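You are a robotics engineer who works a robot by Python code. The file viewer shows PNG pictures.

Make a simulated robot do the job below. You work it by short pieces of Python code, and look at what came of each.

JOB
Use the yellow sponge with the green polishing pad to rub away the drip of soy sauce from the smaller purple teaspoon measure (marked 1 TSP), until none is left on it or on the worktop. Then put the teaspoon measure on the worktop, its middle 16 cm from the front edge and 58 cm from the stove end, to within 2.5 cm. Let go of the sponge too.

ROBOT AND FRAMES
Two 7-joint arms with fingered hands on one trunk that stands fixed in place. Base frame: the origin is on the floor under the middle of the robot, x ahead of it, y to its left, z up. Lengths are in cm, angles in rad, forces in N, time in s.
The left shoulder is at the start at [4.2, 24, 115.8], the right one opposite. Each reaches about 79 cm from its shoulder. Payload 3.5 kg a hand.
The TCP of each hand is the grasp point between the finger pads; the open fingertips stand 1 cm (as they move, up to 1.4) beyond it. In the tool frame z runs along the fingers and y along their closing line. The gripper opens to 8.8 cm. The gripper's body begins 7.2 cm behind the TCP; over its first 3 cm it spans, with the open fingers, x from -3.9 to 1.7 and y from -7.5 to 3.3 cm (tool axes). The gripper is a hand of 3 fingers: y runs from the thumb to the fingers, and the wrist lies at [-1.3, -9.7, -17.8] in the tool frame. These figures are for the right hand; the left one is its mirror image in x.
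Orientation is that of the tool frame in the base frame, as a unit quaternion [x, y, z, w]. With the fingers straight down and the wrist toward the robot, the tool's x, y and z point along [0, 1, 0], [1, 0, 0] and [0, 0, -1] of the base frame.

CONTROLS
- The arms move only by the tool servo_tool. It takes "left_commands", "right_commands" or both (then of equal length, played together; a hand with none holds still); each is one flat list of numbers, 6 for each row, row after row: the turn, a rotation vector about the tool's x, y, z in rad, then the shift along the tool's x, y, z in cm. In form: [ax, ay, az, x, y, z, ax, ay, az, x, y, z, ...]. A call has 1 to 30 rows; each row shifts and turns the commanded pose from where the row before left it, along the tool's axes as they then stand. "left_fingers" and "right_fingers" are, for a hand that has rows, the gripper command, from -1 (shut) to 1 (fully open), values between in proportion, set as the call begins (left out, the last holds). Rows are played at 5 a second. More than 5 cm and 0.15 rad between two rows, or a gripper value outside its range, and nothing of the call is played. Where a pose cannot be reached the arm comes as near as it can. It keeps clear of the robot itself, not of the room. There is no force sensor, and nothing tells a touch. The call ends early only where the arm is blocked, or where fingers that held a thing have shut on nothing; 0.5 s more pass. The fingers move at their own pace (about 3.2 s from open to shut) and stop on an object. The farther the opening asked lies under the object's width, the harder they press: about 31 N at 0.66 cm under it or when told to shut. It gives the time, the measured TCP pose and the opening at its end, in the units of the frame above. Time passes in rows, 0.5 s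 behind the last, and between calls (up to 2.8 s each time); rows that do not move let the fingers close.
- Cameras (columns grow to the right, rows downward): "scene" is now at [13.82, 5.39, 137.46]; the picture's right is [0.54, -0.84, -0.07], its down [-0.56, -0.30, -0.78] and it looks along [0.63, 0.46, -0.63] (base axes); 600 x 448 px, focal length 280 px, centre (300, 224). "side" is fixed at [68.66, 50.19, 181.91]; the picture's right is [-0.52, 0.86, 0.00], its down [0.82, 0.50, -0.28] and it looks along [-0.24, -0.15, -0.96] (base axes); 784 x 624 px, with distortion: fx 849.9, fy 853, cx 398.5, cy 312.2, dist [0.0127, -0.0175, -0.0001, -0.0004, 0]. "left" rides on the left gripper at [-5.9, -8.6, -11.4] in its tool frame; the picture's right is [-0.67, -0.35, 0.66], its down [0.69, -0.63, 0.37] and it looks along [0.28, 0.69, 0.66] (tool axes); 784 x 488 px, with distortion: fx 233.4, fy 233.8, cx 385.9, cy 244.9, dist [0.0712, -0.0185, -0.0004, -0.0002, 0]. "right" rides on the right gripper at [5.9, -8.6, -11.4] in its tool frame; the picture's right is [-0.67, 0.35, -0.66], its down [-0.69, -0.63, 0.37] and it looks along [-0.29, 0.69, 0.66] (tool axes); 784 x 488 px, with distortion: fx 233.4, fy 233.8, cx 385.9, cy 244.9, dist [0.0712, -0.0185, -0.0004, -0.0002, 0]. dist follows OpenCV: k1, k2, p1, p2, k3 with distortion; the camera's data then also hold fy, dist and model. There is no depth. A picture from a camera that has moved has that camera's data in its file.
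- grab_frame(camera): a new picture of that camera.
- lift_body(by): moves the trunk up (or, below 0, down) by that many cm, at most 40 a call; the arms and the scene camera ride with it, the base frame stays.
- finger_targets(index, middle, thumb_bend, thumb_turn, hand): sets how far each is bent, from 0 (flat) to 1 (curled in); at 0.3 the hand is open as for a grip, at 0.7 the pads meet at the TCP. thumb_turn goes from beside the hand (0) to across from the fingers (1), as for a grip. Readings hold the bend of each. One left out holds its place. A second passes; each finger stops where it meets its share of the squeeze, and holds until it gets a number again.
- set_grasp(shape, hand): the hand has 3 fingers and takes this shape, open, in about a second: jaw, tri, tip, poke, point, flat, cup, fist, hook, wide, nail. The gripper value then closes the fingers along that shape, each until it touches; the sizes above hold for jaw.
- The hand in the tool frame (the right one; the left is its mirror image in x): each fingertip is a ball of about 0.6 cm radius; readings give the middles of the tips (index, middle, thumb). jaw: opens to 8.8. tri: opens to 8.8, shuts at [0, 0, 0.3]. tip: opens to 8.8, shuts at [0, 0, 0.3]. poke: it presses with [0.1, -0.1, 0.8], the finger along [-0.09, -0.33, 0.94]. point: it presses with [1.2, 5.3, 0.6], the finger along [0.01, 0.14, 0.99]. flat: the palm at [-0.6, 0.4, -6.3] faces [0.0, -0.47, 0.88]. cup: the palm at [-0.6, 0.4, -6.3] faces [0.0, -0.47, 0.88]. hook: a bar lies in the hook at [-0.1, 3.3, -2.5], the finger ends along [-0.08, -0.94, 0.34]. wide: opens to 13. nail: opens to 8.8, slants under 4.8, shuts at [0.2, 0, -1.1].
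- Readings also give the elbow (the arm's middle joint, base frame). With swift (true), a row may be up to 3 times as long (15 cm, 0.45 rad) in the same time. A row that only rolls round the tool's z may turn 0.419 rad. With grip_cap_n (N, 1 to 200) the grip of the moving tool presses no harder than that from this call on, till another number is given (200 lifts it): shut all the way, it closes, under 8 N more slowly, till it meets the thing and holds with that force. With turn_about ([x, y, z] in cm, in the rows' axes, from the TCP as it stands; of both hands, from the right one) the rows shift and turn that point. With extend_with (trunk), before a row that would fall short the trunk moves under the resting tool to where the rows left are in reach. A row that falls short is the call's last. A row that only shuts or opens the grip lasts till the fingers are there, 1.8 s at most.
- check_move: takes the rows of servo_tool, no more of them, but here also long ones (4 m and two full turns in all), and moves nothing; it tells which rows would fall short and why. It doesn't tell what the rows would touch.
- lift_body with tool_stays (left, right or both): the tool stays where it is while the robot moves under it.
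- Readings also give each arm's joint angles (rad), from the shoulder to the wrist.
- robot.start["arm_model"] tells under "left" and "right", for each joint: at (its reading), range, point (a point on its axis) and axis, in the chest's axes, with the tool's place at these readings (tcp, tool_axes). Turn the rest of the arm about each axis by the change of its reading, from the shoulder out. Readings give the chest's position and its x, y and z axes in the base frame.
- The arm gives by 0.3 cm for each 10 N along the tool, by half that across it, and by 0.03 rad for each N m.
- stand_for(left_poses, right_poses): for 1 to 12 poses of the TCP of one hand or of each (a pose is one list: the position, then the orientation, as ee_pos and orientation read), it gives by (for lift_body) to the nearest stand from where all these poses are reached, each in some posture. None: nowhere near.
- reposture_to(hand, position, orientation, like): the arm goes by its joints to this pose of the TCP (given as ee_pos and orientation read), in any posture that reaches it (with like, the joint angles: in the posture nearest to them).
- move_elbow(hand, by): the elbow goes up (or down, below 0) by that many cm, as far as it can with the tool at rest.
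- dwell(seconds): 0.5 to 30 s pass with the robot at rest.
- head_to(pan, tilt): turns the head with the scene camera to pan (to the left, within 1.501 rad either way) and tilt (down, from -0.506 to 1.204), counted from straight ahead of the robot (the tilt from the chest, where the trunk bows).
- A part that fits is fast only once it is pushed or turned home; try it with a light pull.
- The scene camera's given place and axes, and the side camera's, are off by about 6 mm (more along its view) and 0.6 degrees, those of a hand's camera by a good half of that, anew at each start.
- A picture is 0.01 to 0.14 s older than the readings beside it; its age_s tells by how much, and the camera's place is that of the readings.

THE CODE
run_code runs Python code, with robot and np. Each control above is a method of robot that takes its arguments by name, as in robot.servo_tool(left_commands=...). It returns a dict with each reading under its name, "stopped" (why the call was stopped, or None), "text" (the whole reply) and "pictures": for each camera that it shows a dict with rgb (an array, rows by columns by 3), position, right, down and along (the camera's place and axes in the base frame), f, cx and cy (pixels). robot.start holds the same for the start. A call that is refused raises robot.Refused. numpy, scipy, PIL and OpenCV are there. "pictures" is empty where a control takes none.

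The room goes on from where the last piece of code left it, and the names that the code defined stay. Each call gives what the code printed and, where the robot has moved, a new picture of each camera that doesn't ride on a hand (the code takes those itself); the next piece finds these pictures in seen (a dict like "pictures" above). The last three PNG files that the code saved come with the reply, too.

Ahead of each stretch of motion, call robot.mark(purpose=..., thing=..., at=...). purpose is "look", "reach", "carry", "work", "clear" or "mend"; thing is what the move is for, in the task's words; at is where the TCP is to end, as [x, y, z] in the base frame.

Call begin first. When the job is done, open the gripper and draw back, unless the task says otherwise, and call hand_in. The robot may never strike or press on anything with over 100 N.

Request:
begin()

```text
The code runs in /workdir/runs/start0.
time: 0.0
left_ee_pos: [32.13, 40.1, 118.72]
left_orientation: [0.707, 0.707, 0.001, 0.0]
left_opening: 8.75
left_shape: jaw
left_bend: [0.3, 0.3, 0.3, 0.97]
left_fingertips: [[-0.56, 4.89, 0.18], [0.95, 5.07, 0.35], [-0.03, -5.01, 0.14]]
left_joint angles: [-0.305, 1.58, 1.232, 2.173, 2.417, -2.049, 1.257]
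left_elbow: [3.63, 53.84, 118.97]
right_ee_pos: [46.38, 4.88, 112.71]
right_orientation: [0.706, 0.708, -0.001, 0.0]
right_opening: 8.75
right_shape: jaw
right_bend: [0.3, 0.3, 0.3, 0.97]
right_fingertips: [[0.52, 4.86, 0.24], [-0.94, 5.01, 0.29], [-0.01, -5.01, 0.14]]
right_joint angles: [2.307, 0.639, -1.632, 1.77, -2.063, 1.536, -1.95]
right_elbow: [30.89, -24.16, 136.61]
trunk travel left (down, up): [-23.6, 21.8]
chest position: [1.04, 0.22, 115.98]
chest axes: [[0.9917, 0.0002, -0.1287], [-0.0004, 1.0, -0.0017], [0.1287, 0.0018, 0.9917]]
head pan, tilt: [0.579, 0.571]
at 0 s; pictures: scene, side
```

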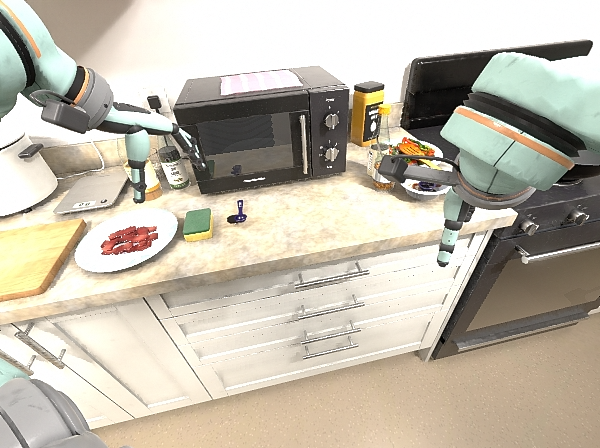

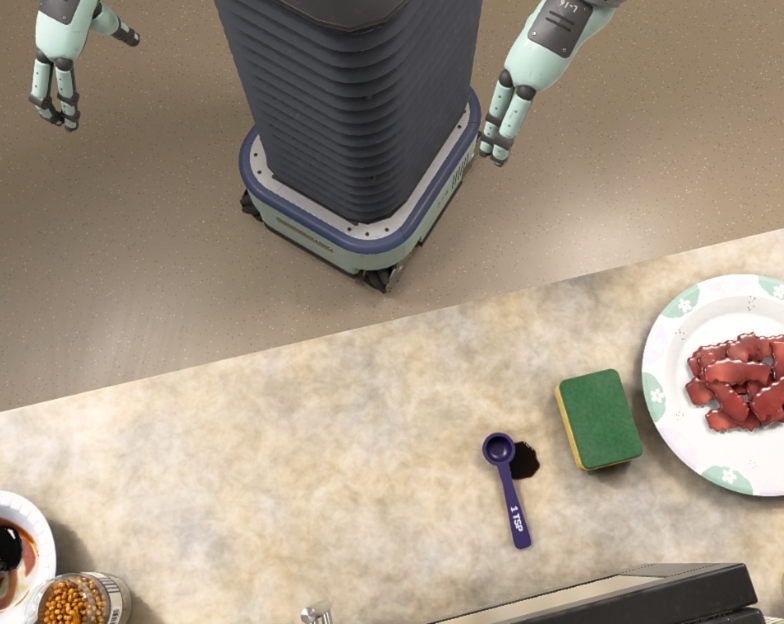

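```python
import cv2, json
from PIL import Image
S=robot.start
print(S.keys())
for k,v in S.items():
    if k not in('pictures','text'): print(k,v)
for c,p in S['pictures'].items():
    print(c,{k:v for k,v in p.items() if k!='rgb'})
def crop(p,x0,y0,x1,y1,s,name):
    im=p['rgb'][y0:y1,x0:x1]
    im=cv2.resize(np.asarray(im,dtype=np.uint8),None,fx=s,fy=s,interpolation=cv2.INTER_CUBIC)
    Image.fromarray(im).save(name)
crop(S['pictures']['side'],460,350,660,560,5,'a.png')
crop(S['pictures']['scene'],160,170,280,260,8,'b.png')
crop(S['pictures']['scene'],0,0,600,448,2,'c.png')
```

```text
dict_keys(['stopped', 'text', 'time', 'left_ee_pos', 'left_orientation', 'left_opening', 'left_shape', 'left_bend', 'left_fingertips', 'left_joint angles', 'left_elbow', 'right_ee_pos', 'right_orientation', 'right_opening', 'right_shape', 'right_bend', 'right_fingertips', 'right_joint angles', 'right_elbow', 'trunk travel left (down, up)', 'chest position', 'chest axes', 'head pan, tilt', 'pictures', 'arm_model'])
stopped None
time 0.0
left_ee_pos [32.13, 40.1, 118.72]
left_orientation [0.707, 0.707, 0.001, 0.0]
left_opening 8.75
left_shape jaw
left_bend [0.3, 0.3, 0.3, 0.97]
left_fingertips [[-0.56, 4.89, 0.18], [0.95, 5.07, 0.35], [-0.03, -5.01, 0.14]]
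left_joint angles [-0.305, 1.58, 1.232, 2.173, 2.417, -2.049, 1.257]
left_elbow [3.63, 53.84, 118.97]
right_ee_pos [46.38, 4.88, 112.71]
right_orientation [0.706, 0.708, -0.001, 0.0]
right_opening 8.75
right_shape jaw
right_bend [0.3, 0.3, 0.3, 0.97]
right_fingertips [[0.52, 4.86, 0.24], [-0.94, 5.01, 0.29], [-0.01, -5.01, 0.14]]
right_joint angles [2.307, 0.639, -1.632, 1.77, -2.063, 1.536, -1.95]
right_elbow [30.89, -24.16, 136.61]
trunk travel left (down, up) [-23.6, 21.8]
chest position [1.04, 0.22, 115.98]
chest axes [[0.9917, 0.0002, -0.1287], [-0.0004, 1.0, -0.0017], [0.1287, 0.0018, 0.9917]]
head pan, tilt [0.579, 0.571]
arm_model {'left': {'at': [-0.30561, 1.58022, 1.2329, 2.17328, 2.41676, -2.04849, 1.25699], 'range': [[-1.15192, 2.96706], [-0.40143, 2.56563], [-2.56563, 2.56563], [0.03491, 2.51327], [-2.86234, 2.86234], [-2.86234, 2.86234], [-3.00197, 3.00197]], 'point': [[3.73, 17.1, 0.12], [3.13, 23.81, 0.22], [2.35, 32.81, 0.44], [2.22, 53.9, 3.27], [7.84, 51.4, 10.63], [18.19, 40.93, 23.34], [22.04, 40.95, 19.41]], 'axis': [[0.0008, -0.9548, -0.2971], [0.9543, 0.0896, -0.2853], [0.0865, -0.996, -0.0236], [0.8054, 0.0838, -0.5867], [-0.5321, 0.5382, -0.6536], [-0.9381, -0.2667, -0.2211], [-0.7007, -0.0021, 0.7134]], 'slides': [False, False, False, False, False, False, False], 'tcp': [30.11, 39.71, 6.96], 'tool_axes': [[0.0001, 1.0, 0.0029], [0.9915, -0.0004, 0.1303], [0.1303, 0.0029, -0.9915]]}, 'right': {'at': [2.3068, 0.63897, -1.63118, 1.76924, -2.06228, 1.53572, -1.94988], 'range': [[-1.15192, 2.96706], [-0.40143, 2.56563], [-2.56563, 2.56563], [0.03491, 2.51327], [-2.86234, 2.86234], [-2.86234, 2.86234], [-3.00197, 3.00197]], 'point': [[3.74, -17.5, 0.07], [5.21, -23.26, 3.24], [11.51, -24.45, 9.6], [27.04, -24.47, 24.14], [30.5, -15.53, 23.86], [33.28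, 3.12, 19.14], [37.13, 3.14, 15.21]], 'axis': [[-0.0004, -0.9558, 0.2939], [0.6729, -0.2177, -0.707], [0.6975, -0.1316, 0.7044], [-0.6567, 0.2757, 0.7019], [0.1435, 0.9595, -0.2426], [-0.2251, 0.3225, -0.9194], [0.6998, 0.0029, -0.7143]], 'slides': [False, False, False, False, False, False, False], 'tcp': [45.18, 4.45, 2.76], 'tool_axes': [[-0.0014, 1.0, 0.0026], [0.9916, 0.0011, 0.129], [0.129, 0.0028, -0.9916]]}}
scene {'position': array([ 13.82,   5.39, 137.46]), 'right': array([ 0.5427, -0.8371, -0.0689]), 'down': array([-0.5572, -0.2974, -0.7753]), 'along': array([ 0.6285,  0.4592, -0.6278]), 'f': 280.4, 'cx': 300.0, 'cy': 224.0, 'age_s': 0.017}
right {'position': array([ 37.89,  10.7 , 123.97]), 'right': array([ 0.3506, -0.6687,  0.6557]), 'down': array([-0.6299, -0.6865, -0.3633]), 'along': array([ 0.6931, -0.2857, -0.6619]), 'f': 233.4, 'cx': 385.9, 'cy': 244.9, 'fy': 233.8, 'dist': array([ 0.0712, -0.0185, -0.0004, -0.0002,  0.    ]), 'model': 'radial', 'age_s': 0.017}
left {'position': array([ 23.59,  34.14, 130.09]), 'right': array([-0.3489, -0.6706, -0.6546]), 'down': array([-0.6302,  0.685 , -0.3656]), 'along': array([ 0.6935,  0.285 , -0.6616]), 'f': 233.4, 'cx': 385.9, 'cy': 244.9, 'fy': 233.8, 'dist': array([ 0.0712, -0.0185, -0.0004, -0.0002,  0.    ]), 'model': 'radial', 'age_s': 0.024}
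side {'position': array([ 68.66,  50.19, 181.91]), 'right': array([-0.5171,  0.8559,  0.    ]), 'down': array([ 0.8209,  0.4959, -0.2832]), 'along': array([-0.2424, -0.1465, -0.959 ]), 'f': 849.9, 'cx': 398.5, 'cy': 312.2, 'fy': 853.0, 'dist': array([ 0.0127, -0.0175, -0.0001, -0.0004,  0.    ]), 'model': 'radial', 'age_s': 0.09}
at 0 s; pictures: a.png, b.png, c.png
```

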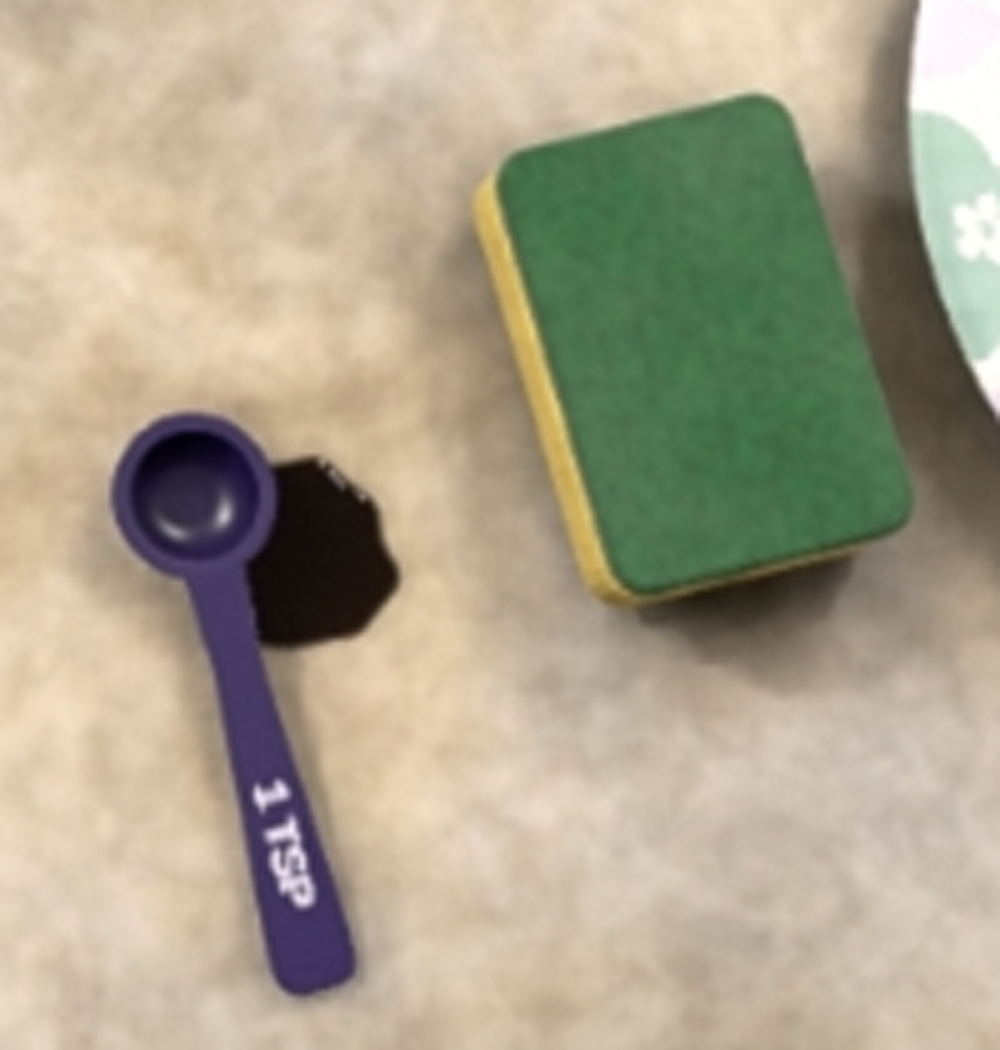

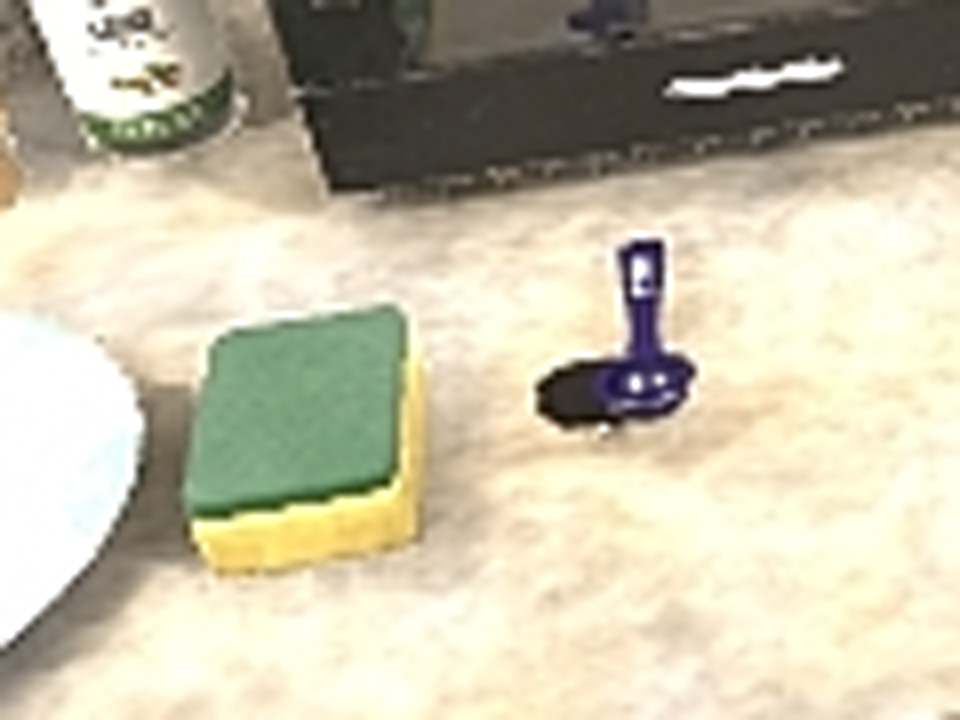

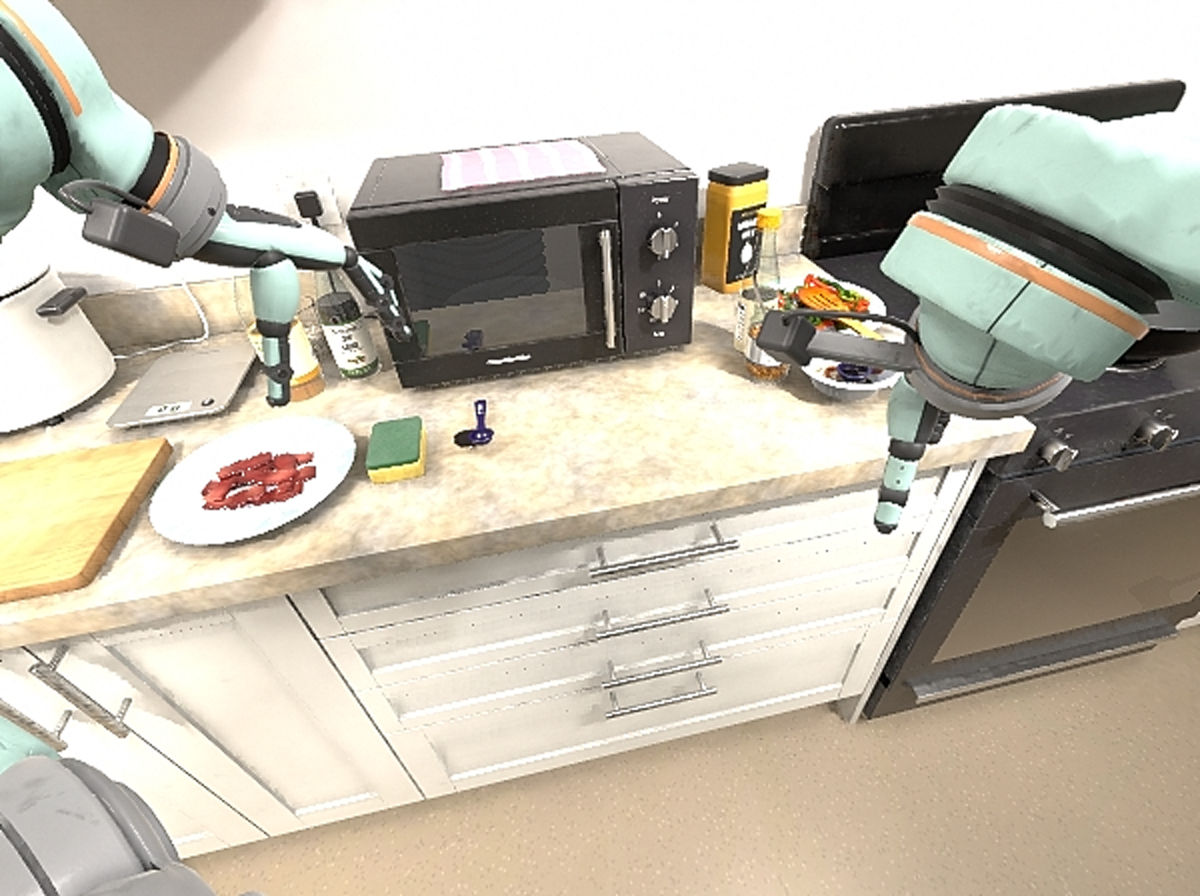

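```python
crop(S['pictures']['left'],0,0,784,488,2,'a.png')
crop(S['pictures']['right'],0,0,784,488,2,'b.png')
crop(S['pictures']['side'],0,0,784,624,2,'c.png')
```

```text
at 0 s; pictures: a.png, b.png, c.png
```

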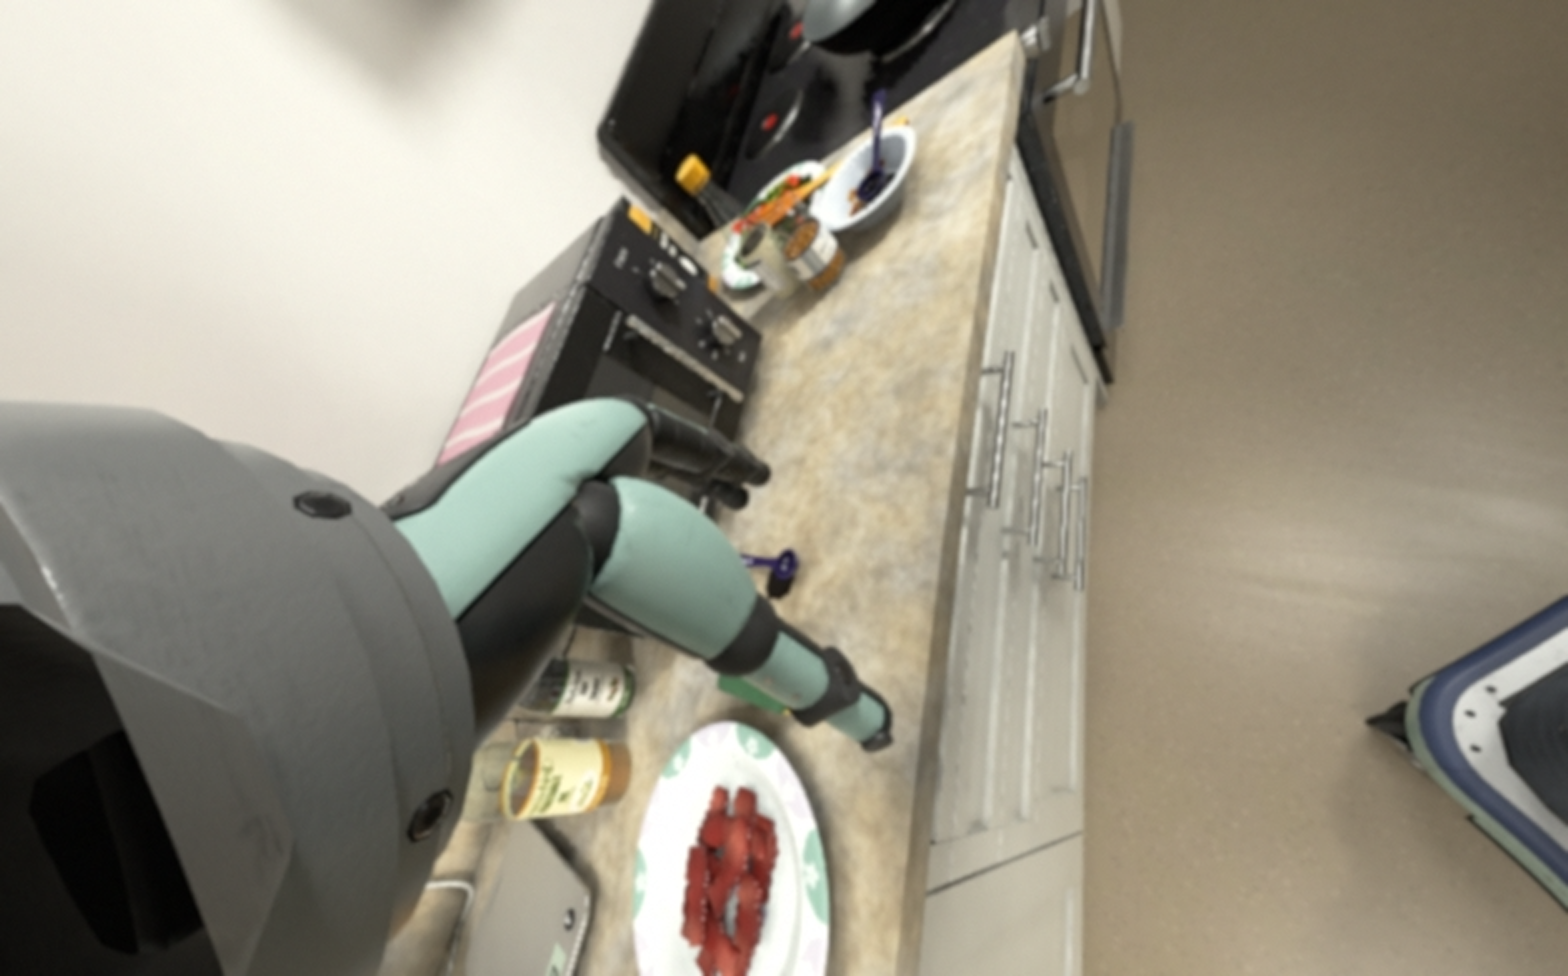

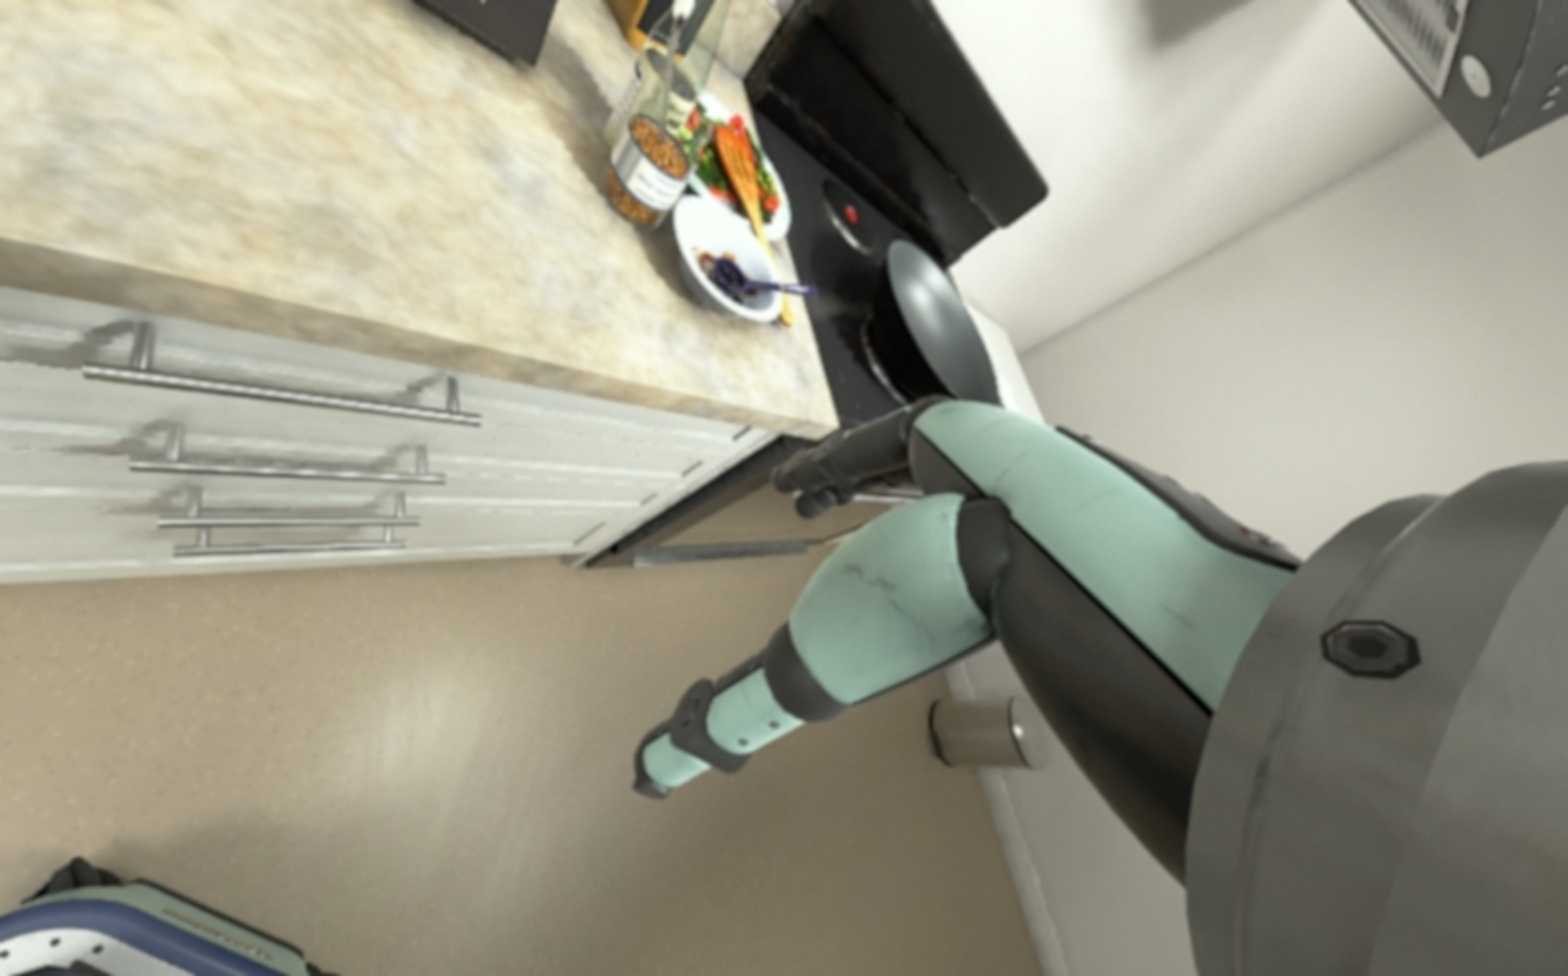

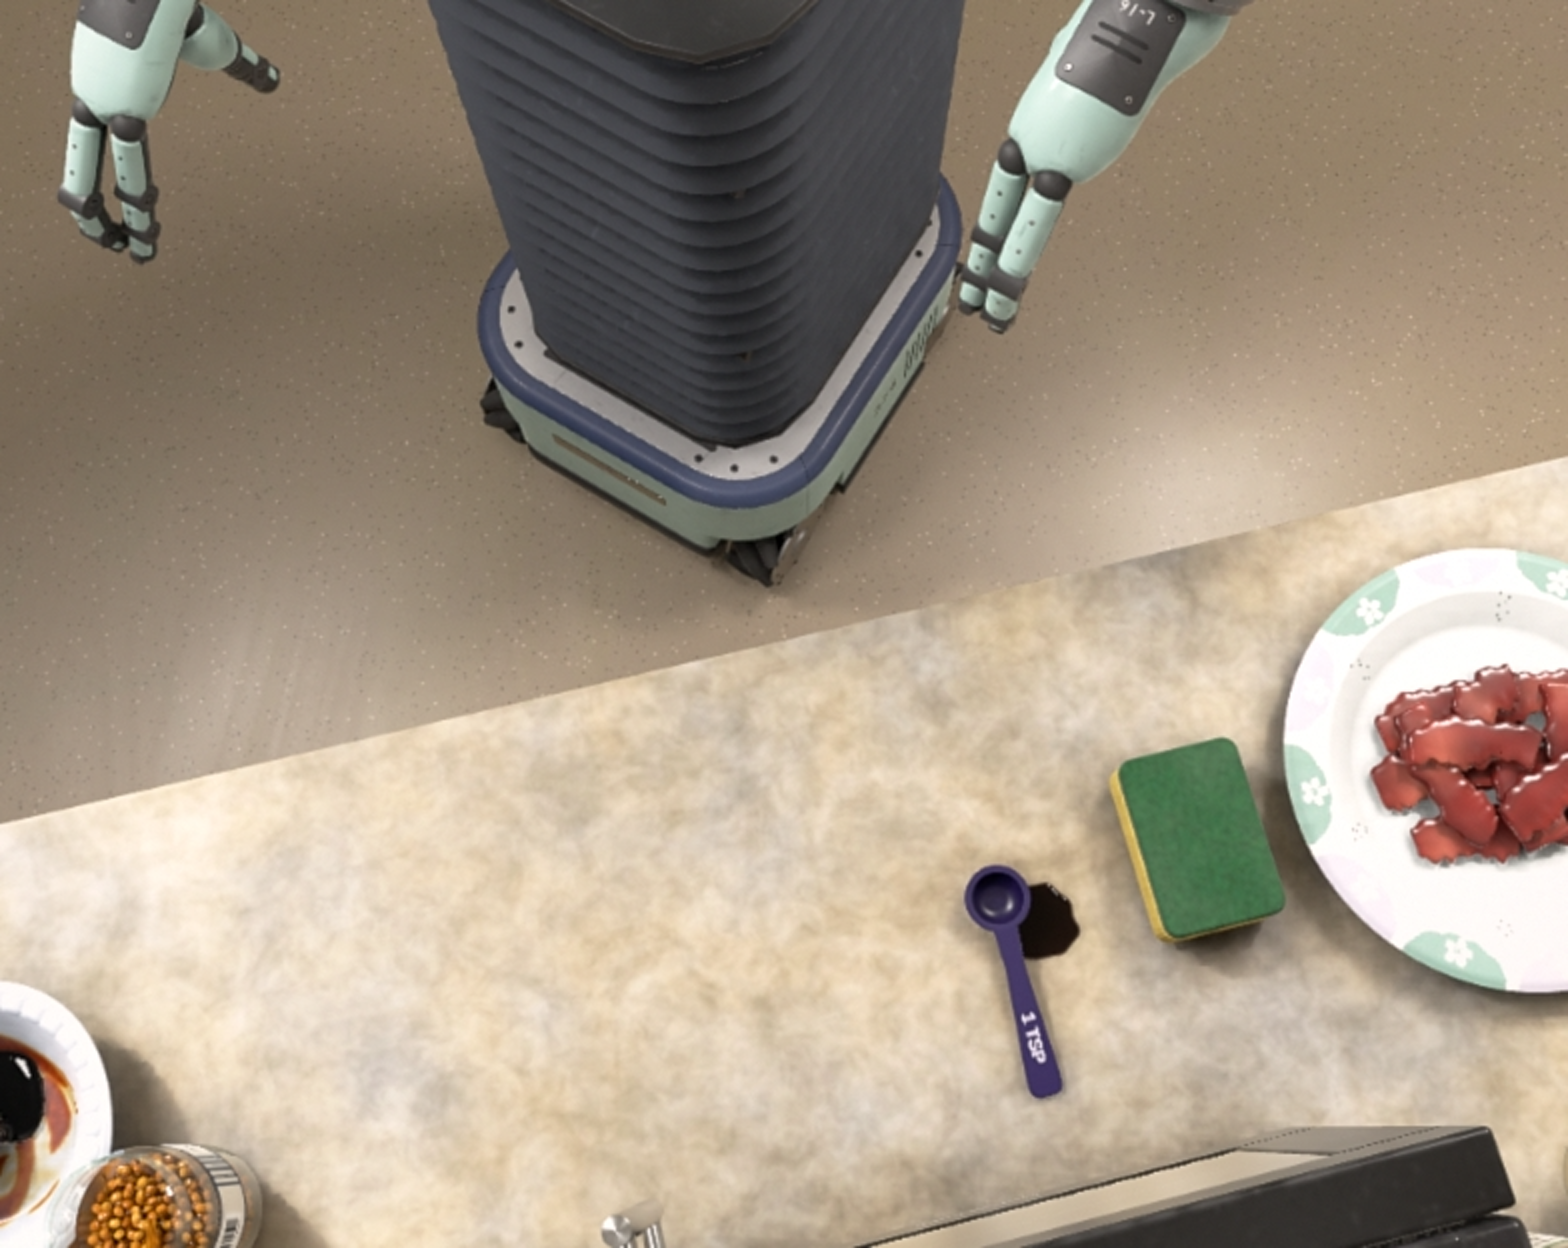

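```python
from scipy.spatial.transform import Rotation as Rot
np.set_printoptions(precision=2,suppress=True,linewidth=150)
def K(p): return np.array([[p['f'],0,p['cx']],[0,p.get('fy',p['f']),p['cy']],[0,0,1.]])
def D(p): return np.array(p.get('dist',np.zeros(5)),float)
def Rc(p): return np.array([p['right'],p['down'],p['along']],float).T
def ray(p,u,v):
    n=cv2.undistortPointsIter(np.array([[[u,v]]],float),K(p),D(p),None,None,(3,100,1e-9))[0,0]
    d=Rc(p)@np.array([n[0],n[1],1]); return np.array(p['position'],float),d/np.linalg.norm(d)
def onz(p,u,v,z):
    o,d=ray(p,u,v); return o+d*(z-o[2])/d[2]
def proj(p,X):
    X=np.atleast_2d(np.array(X,float)); c=(X-p['position'])@Rc(p)
    return cv2.projectPoints(c,np.zeros(3),np.zeros(3),K(p),D(p))[0][:,0]
def tri(*obs):
    A=np.zeros((3,3));b=np.zeros(3);rs=[]
    for p,u,v in obs:
        o,d=ray(p,u,v);M=np.eye(3)-np.outer(d,d);A+=M;b+=M@o;rs.append((o,M))
    X=np.linalg.solve(A,b); return X,np.array([np.linalg.norm(M@(X-o)) for o,M in rs])
P=S['pictures'];sc=P['scene'];sd=P['side'];L0=P['left'];R0=P['right']
def a(x,y): return (sd,460+(x+.5)/5-.5,350+(y+.5)/5-.5)
def b(x,y): return (sc,160+(x+.5)/8-.5,170+(y+.5)/8-.5)
print('bowl',tri(a(193,495),b(647,378)), tri(a(193,495),b(647,378),(L0,785/2,563/2)))
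print('handle end',tri(a(318,990),b(642,241)))
print('sponge corners')
for A_,B_ in [((490,155),(397,487)),((783,85),(182,520)),((922,520),(210,328)),((622,603),(408,300))]:
    print(tri(a(*A_),b(*B_)))
print('puddle',tri(a(398,575),b(535,392)))
print('counter corner',tri((sc,1036/2,428/2),(L0,1017/2,30/2),(R0,838/2,428/2)))
print('mw corner',tri((sc,691/2,347/2),(L0,762/2,336/2),(R0,533/2,66/2)))
```

```text
bowl (array([53.31, 53.29, 93.19]), array([0.24, 0.24])) (array([53.26, 53.2 , 93.  ]), array([0.2 , 0.35, 0.28]))
handle end (array([60.52, 60.4 , 92.11]), array([0.26, 0.26]))
sponge corners
(array([44.2 , 55.05, 94.55]), array([0.16, 0.16]))
(array([39.75, 59.6 , 94.73]), array([0.17, 0.17]))
(array([46.45, 66.08, 95.35]), array([0.26, 0.26]))
(array([51.04, 61.67, 95.04]), array([0.21, 0.21]))
puddle (array([52.24, 57.86, 91.66]), array([0.28, 0.28]))
counter corner (array([90.92, -7.73, 90.52]), array([0.16, 0.18, 0.17]))
mw corner (array([86.68, 39.31, 93.2 ]), array([0.41, 0.11, 0.3 ]))
at 0 s; pictures: none, as the robot has not moved
```

```python
def cropg(p,x0,y0,x1,y1,s,name,g=0.5):
    im=np.asarray(p['rgb'][y0:y1,x0:x1],float)/255
    im=cv2.resize(im,None,fx=s,fy=s,interpolation=cv2.INTER_CUBIC).clip(0,1)**g
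    im=(im*255).astype(np.uint8)
    if name: Image.fromarray(im).save(name)
    return im
cropg(sd,475,425,550,495,14,'a.png',0.5)
def rect(p,z,x0=25,x1=100,y0=-15,y1=80,s=8):
    xs=np.arange(x1,x0,-1/s);ys=np.arange(y1,y0,-1/s)
    X,Y=np.meshgrid(xs,ys,indexing='ij')
    pts=np.stack([X.ravel(),Y.ravel(),np.full(X.size,z)],1)
    uv=proj(p,pts).reshape(*X.shape,2).astype(np.float32)
    c=(pts-p['position'])@Rc(p); bad=((c[:,2]<=0)|(np.hypot(c[:,0],c[:,1])/np.maximum(c[:,2],1e-6)>2)).reshape(X.shape)
    uv[bad]=-10
    return cv2.remap(np.asarray(p['rgb'],np.uint8),uv[...,0],uv[...,1],cv2.INTER_CUBIC)
ims=[rect(p,91) for p in (sd,sc,L0,R0)]
Image.fromarray(np.vstack([np.hstack(ims[:2]),np.hstack(ims[2:])])).save('b.png')
Image.fromarray(np.hstack([cropg(sc,220,195,255,230,18,None,0.6),cropg(L0,372,268,407,303,18,None,0.6)])).save('c.png')
```

```text
at 0 s; pictures: a.png, b.png, c.png
```

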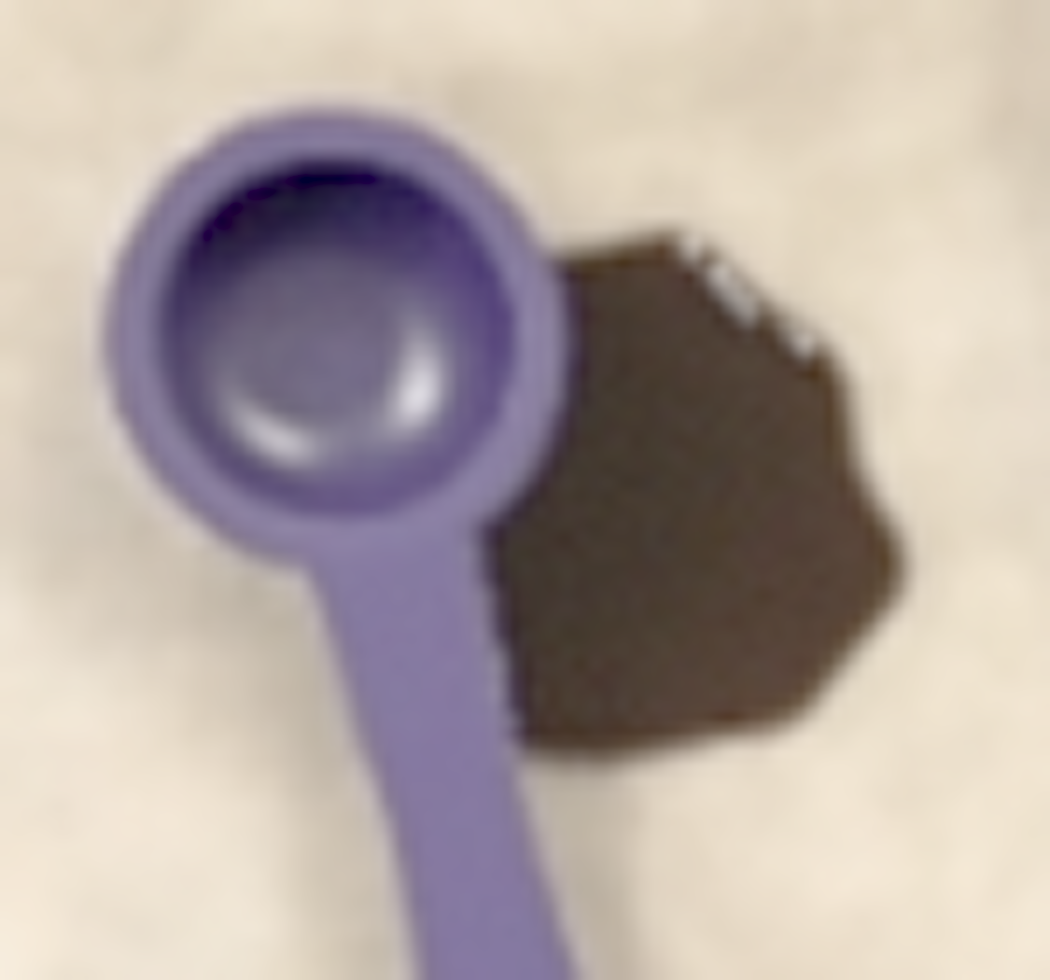

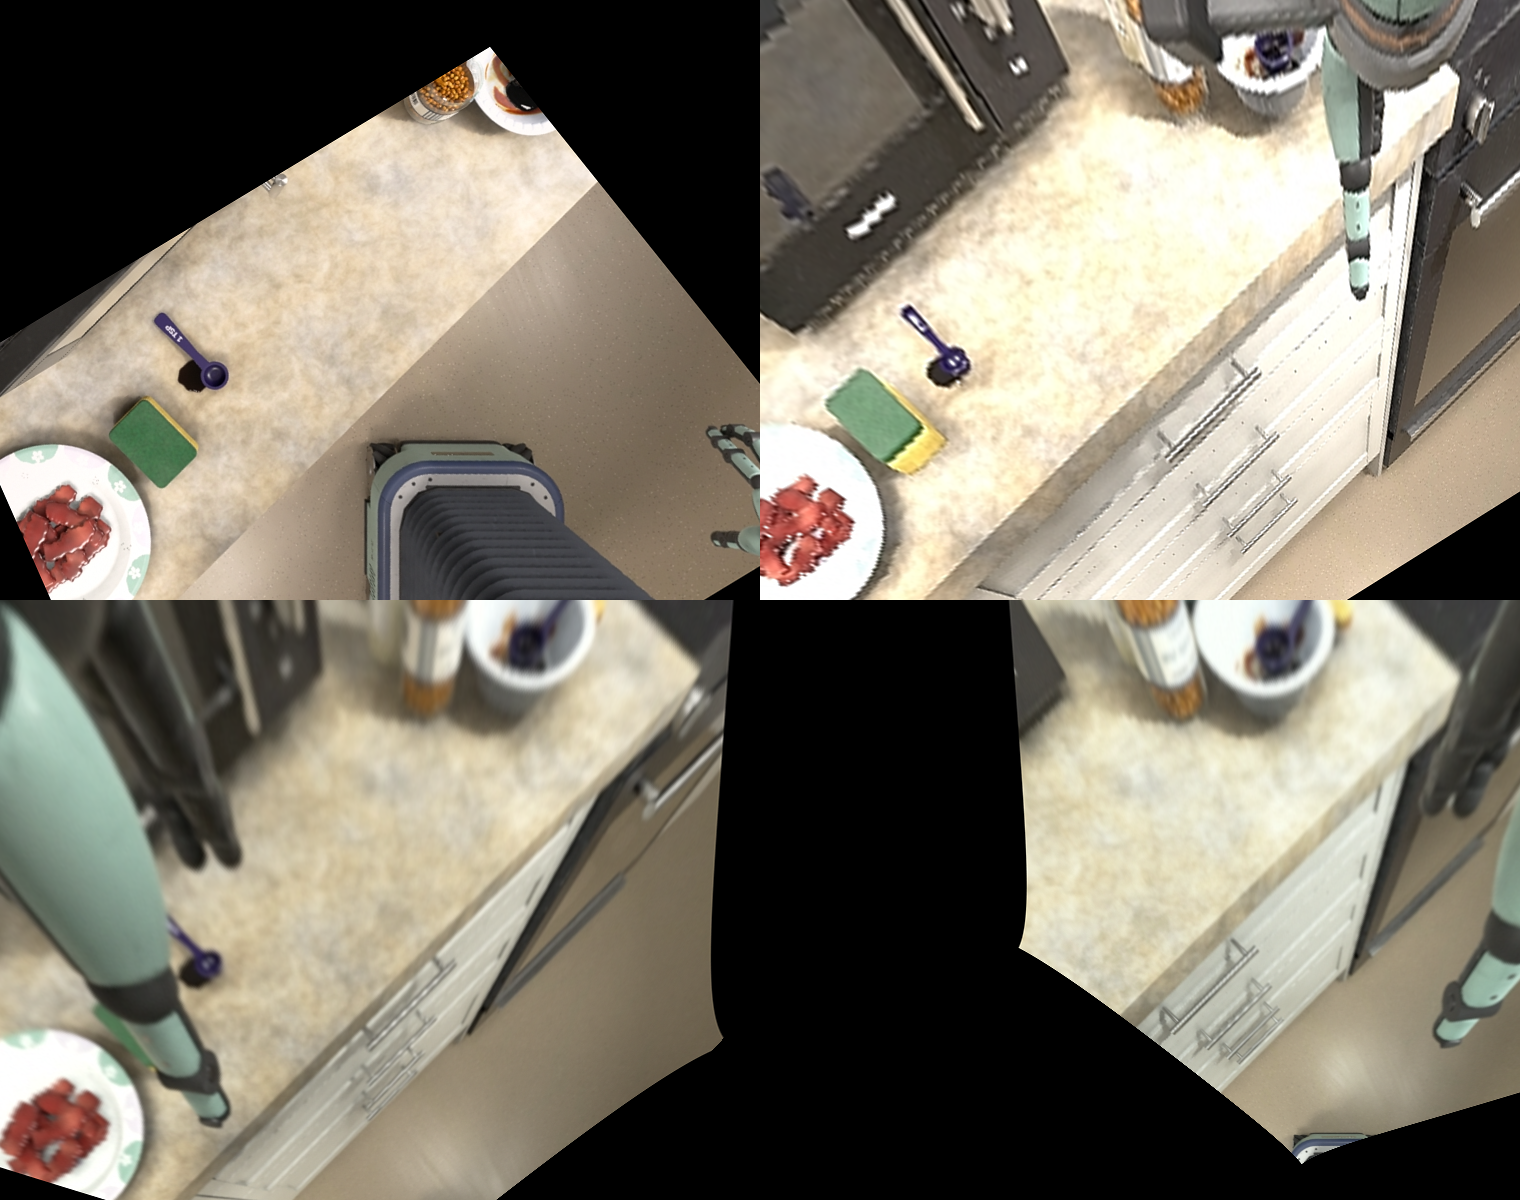

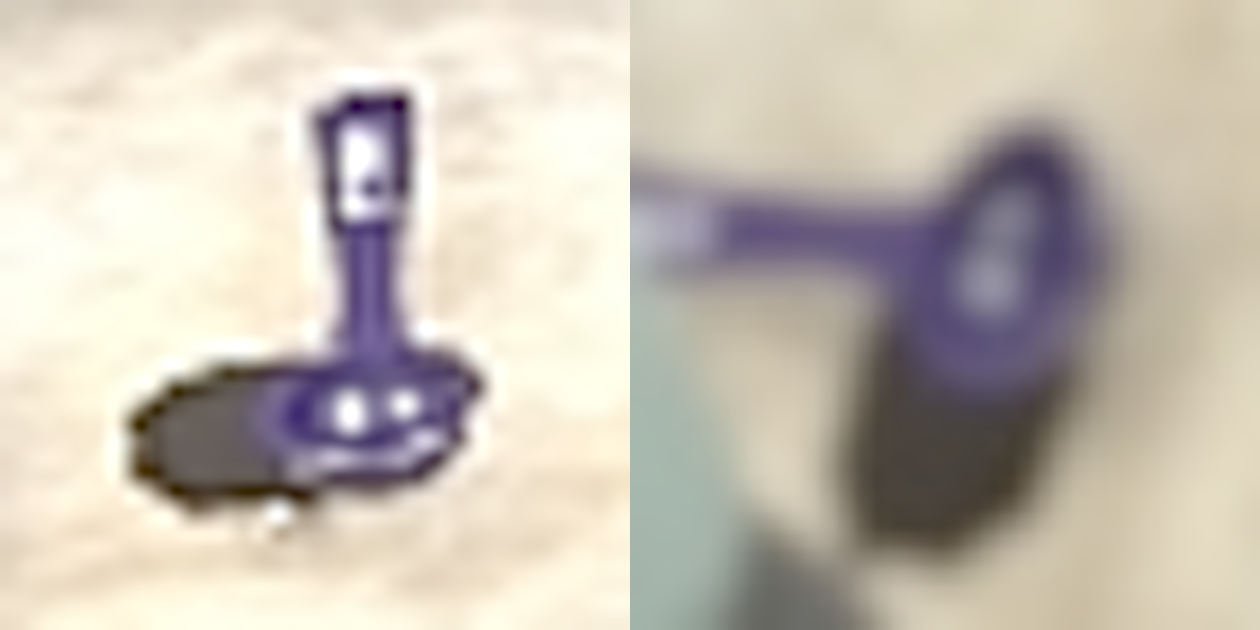

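```python
def tool(r,h):
    return np.array(r[h+'_ee_pos'],float),Rot.from_quat(r[h+'_orientation']).as_matrix()
def tips(r,h):
    p,R=tool(r,h);return p+np.array(r[h+'_fingertips'])@R.T
def view(p,X,half=25,s=10,marks=None,g=0.7):
    u,v=proj(p,X)[0];x0=int(u)-half;y0=int(v)-half
    pad=cv2.copyMakeBorder(np.asarray(p['rgb'],np.uint8),300,300,300,300,cv2.BORDER_CONSTANT)
    im=cropg({'rgb':pad},x0+300,y0+300,x0+300+2*half,y0+300+2*half,s,None,g).copy()
    if marks is not None:
        for uu,vv in proj(p,marks):
            cv2.drawMarker(im,(int((uu-x0+.5)*s),int((vv-y0+.5)*s)),(255,0,0),cv2.MARKER_CROSS,14,1)
    cv2.putText(im,f'{x0},{y0} x{s}',(3,14),0,0.5,(255,0,0),1)
    return im
tl=tips(S,'left');tr=tips(S,'right')
row1=[view(sd,tl[0],marks=tl),view(sd,tr[0],marks=tr),view(sd,tr[2],marks=tr)]
row2=[view(sc,tl[0],marks=tl),view(sc,tl[2],marks=tl),view(sc,tr[2],marks=tr)]
Image.fromarray(np.vstack([np.hstack(row1),np.hstack(row2)])).save('a.png')
row1=[view(L0,tl[0],marks=tl),view(L0,tl[2],marks=tl)]
row2=[view(R0,tr[0],marks=tr),view(R0,tr[2],marks=tr)]
Image.fromarray(np.vstack([np.hstack(row1),np.hstack(row2)])).save('b.png')
e1=onz(sd,0,412,91);e2=onz(sd,783,228.5,91);print(e1,e2)
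E=(e2-e1)/np.linalg.norm(e2-e1);N=np.array([E[1],-E[0],0]);print(E,N,np.degrees(np.arctan2(N[1],N[0])))
C0=np.array([90.92,-7.73,0]);print((e1-C0)@N)
def patch(p,c,half,s=6,z=91):
    g=np.arange(-half*s,half*s+1)/s
    A,B=np.meshgrid(g,g)
    pts=np.array([c[0],c[1],z])+A.reshape(-1,1)*E+B.reshape(-1,1)*N
    uv=proj(p,pts).reshape(*A.shape,2).astype(np.float32)
    im=cv2.remap(np.asarray(p['rgb'],np.float32),uv[...,0],uv[...,1],cv2.INTER_CUBIC)
    im=cv2.GaussianBlur(im,(0,0),1.5)-cv2.GaussianBlur(im,(0,0),9)
    return im
matches=[]
for e in range(20,80,5):
    for n in (5,10,15,20,25):
        c=C0+e*E+n*N;c[2]=91
        u,v=proj(sd,c)[0]
        if not(35<u<750 and v<585):continue
        T=patch(sd,c,6)[15:-15,15:-15]
        for nm,p in(('scene',sc),('left',L0),('right',R0)):
            r=cv2.matchTemplate(patch(p,c,6),T,cv2.TM_CCOEFF_NORMED)
            _,mx,_,(i,j)=cv2.minMaxLoc(r)
            if mx>0.72 and 0<i<30 and 0<j<30:
                di=(r[j,i-1]-r[j,i+1])/(2*(r[j,i-1]-2*r[j,i]+r[j,i+1]));dj=(r[j-1,i]-r[j+1,i])/(2*(r[j-1,i]-2*r[j,i]+r[j+1,i]))
                d=np.array([i+di-15,j+dj-15])/6
                matches.append((nm,(u,v),tuple(proj(p,c+d[0]*E+d[1]*N)[0]),mx))
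                print(nm,e,n,round(mx,2),d)
```

```text
[77.39  5.39 91.  ] [14.34 68.89 91.  ]
[-0.7   0.71  0.  ] [0.71 0.7  0.  ] 44.793207148224546
-0.3580527710449982
left 25 5 0.93 [0.42 0.51]
right 25 5 0.93 [0.98 0.35]
left 30 5 0.92 [0.34 0.48]
right 30 5 0.94 [0.95 0.31]
left 30 10 0.94 [0.33 0.46]
right 30 10 0.96 [0.94 0.4 ]
scene 30 15 0.82 [0.67 0.67]
left 30 15 0.91 [0.41 0.3 ]
right 30 15 0.94 [0.98 0.43]
left 35 5 0.91 [0.29 0.41]
right 35 5 0.92 [0.95 0.28]
left 35 10 0.91 [0.25 0.5 ]
right 35 10 0.94 [0.92 0.43]
left 35 15 0.94 [0.23 0.38]
right 35 15 0.97 [0.94 0.46]
scene 35 20 0.83 [0.7  0.56]
left 35 20 0.83 [0.34 0.13]
right 35 20 0.87 [1.01 0.43]
scene 40 5 0.75 [0.7 0.7]
left 40 5 0.9 [0.21 0.5 ]
right 40 5 0.93 [0.96 0.38]
scene 40 10 0.78 [0.65 0.77]
left 40 10 0.92 [0.19 0.46]
right 40 10 0.96 [0.95 0.45]
scene 40 15 0.74 [0.54 0.86]
left 40 15 0.94 [0.19 0.39]
right 40 15 0.97 [0.95 0.5 ]
scene 40 20 0.8 [0.54 0.87]
left 40 20 0.96 [0.2  0.36]
right 40 20 0.98 [0.97 0.56]
scene 45 5 0.89 [0.64 0.79]
left 45 5 0.95 [0.1  0.49]
right 45 5 0.98 [0.95 0.38]
scene 45 10 0.81 [0.58 0.82]
left 45 10 0.96 [0.08 0.44]
right 45 10 0.98 [0.96 0.44]
scene 45 15 0.8 [0.51 0.88]
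left 45 15 0.94 [0.11 0.39]
right 45 15 0.98 [0.98 0.52]
scene 45 20 0.88 [0.5  0.96]
left 45 20 0.94 [0.12 0.33]
right 45 20 0.98 [0.99 0.61]
scene 50 5 0.91 [0.59 0.81]
left 50 5 0.98 [0.05 0.46]
right 50 5 0.99 [1.   0.39]
scene 50 10 0.86 [0.56 0.89]
left 50 10 0.96 [0.04 0.43]
right 50 10 0.99 [1.01 0.48]
scene 50 15 0.83 [0.51 0.95]
left 50 15 0.96 [0.03 0.36]
right 50 15 0.98 [1.03 0.55]
scene 50 20 0.86 [0.49 1.05]
left 50 20 0.94 [0.03 0.31]
scene 55 5 0.91 [0.59 0.91]
left 55 5 0.97 [-0.02  0.43]
right 55 5 0.95 [1.05 0.41]
scene 55 10 0.87 [0.56 0.95]
left 55 10 0.97 [-0.02  0.38]
right 55 10 0.98 [1.06 0.46]
scene 55 15 0.84 [0.51 1.05]
left 55 15 0.97 [-0.02  0.33]
scene 55 20 0.89 [0.49 1.12]
scene 60 5 0.91 [0.56 0.95]
left 60 5 0.98 [-0.06  0.39]
scene 60 10 0.87 [0.55 1.02]
left 60 10 0.97 [-0.07  0.34]
scene 60 15 0.87 [0.5  1.13]
left 60 15 0.96 [-0.06  0.31]
scene 60 20 0.85 [0.47 1.2 ]
scene 60 25 0.88 [0.42 1.34]
scene 65 5 0.85 [0.57 1.03]
left 65 5 0.97 [-0.1   0.39]
scene 65 10 0.79 [0.48 1.04]
left 65 10 0.96 [-0.14  0.34]
left 65 15 0.73 [-0.28  1.18]
left 65 20 0.8 [-0.45  0.52]
scene 65 25 0.88 [0.59 1.52]
scene 70 5 0.95 [0.59 1.13]
left 70 5 0.98 [-0.17  0.4 ]
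scene 70 10 0.73 [0.58 1.03]
left 70 10 0.92 [-0.13  0.25]
left 70 15 0.77 [-0.23  0.81]
scene 70 20 0.84 [0.5  1.43]
left 70 20 0.86 [-0.43  0.2 ]
scene 70 25 0.87 [0.49 1.89]
scene 75 5 0.87 [0.59 1.19]
scene 75 15 0.89 [0.64 1.42]
scene 75 20 0.94 [0.59 1.4 ]
left 75 20 0.74 [-0.55  0.05]
scene 75 25 0.72 [0.15 1.61]
at 0 s; pictures: a.png, b.png
```

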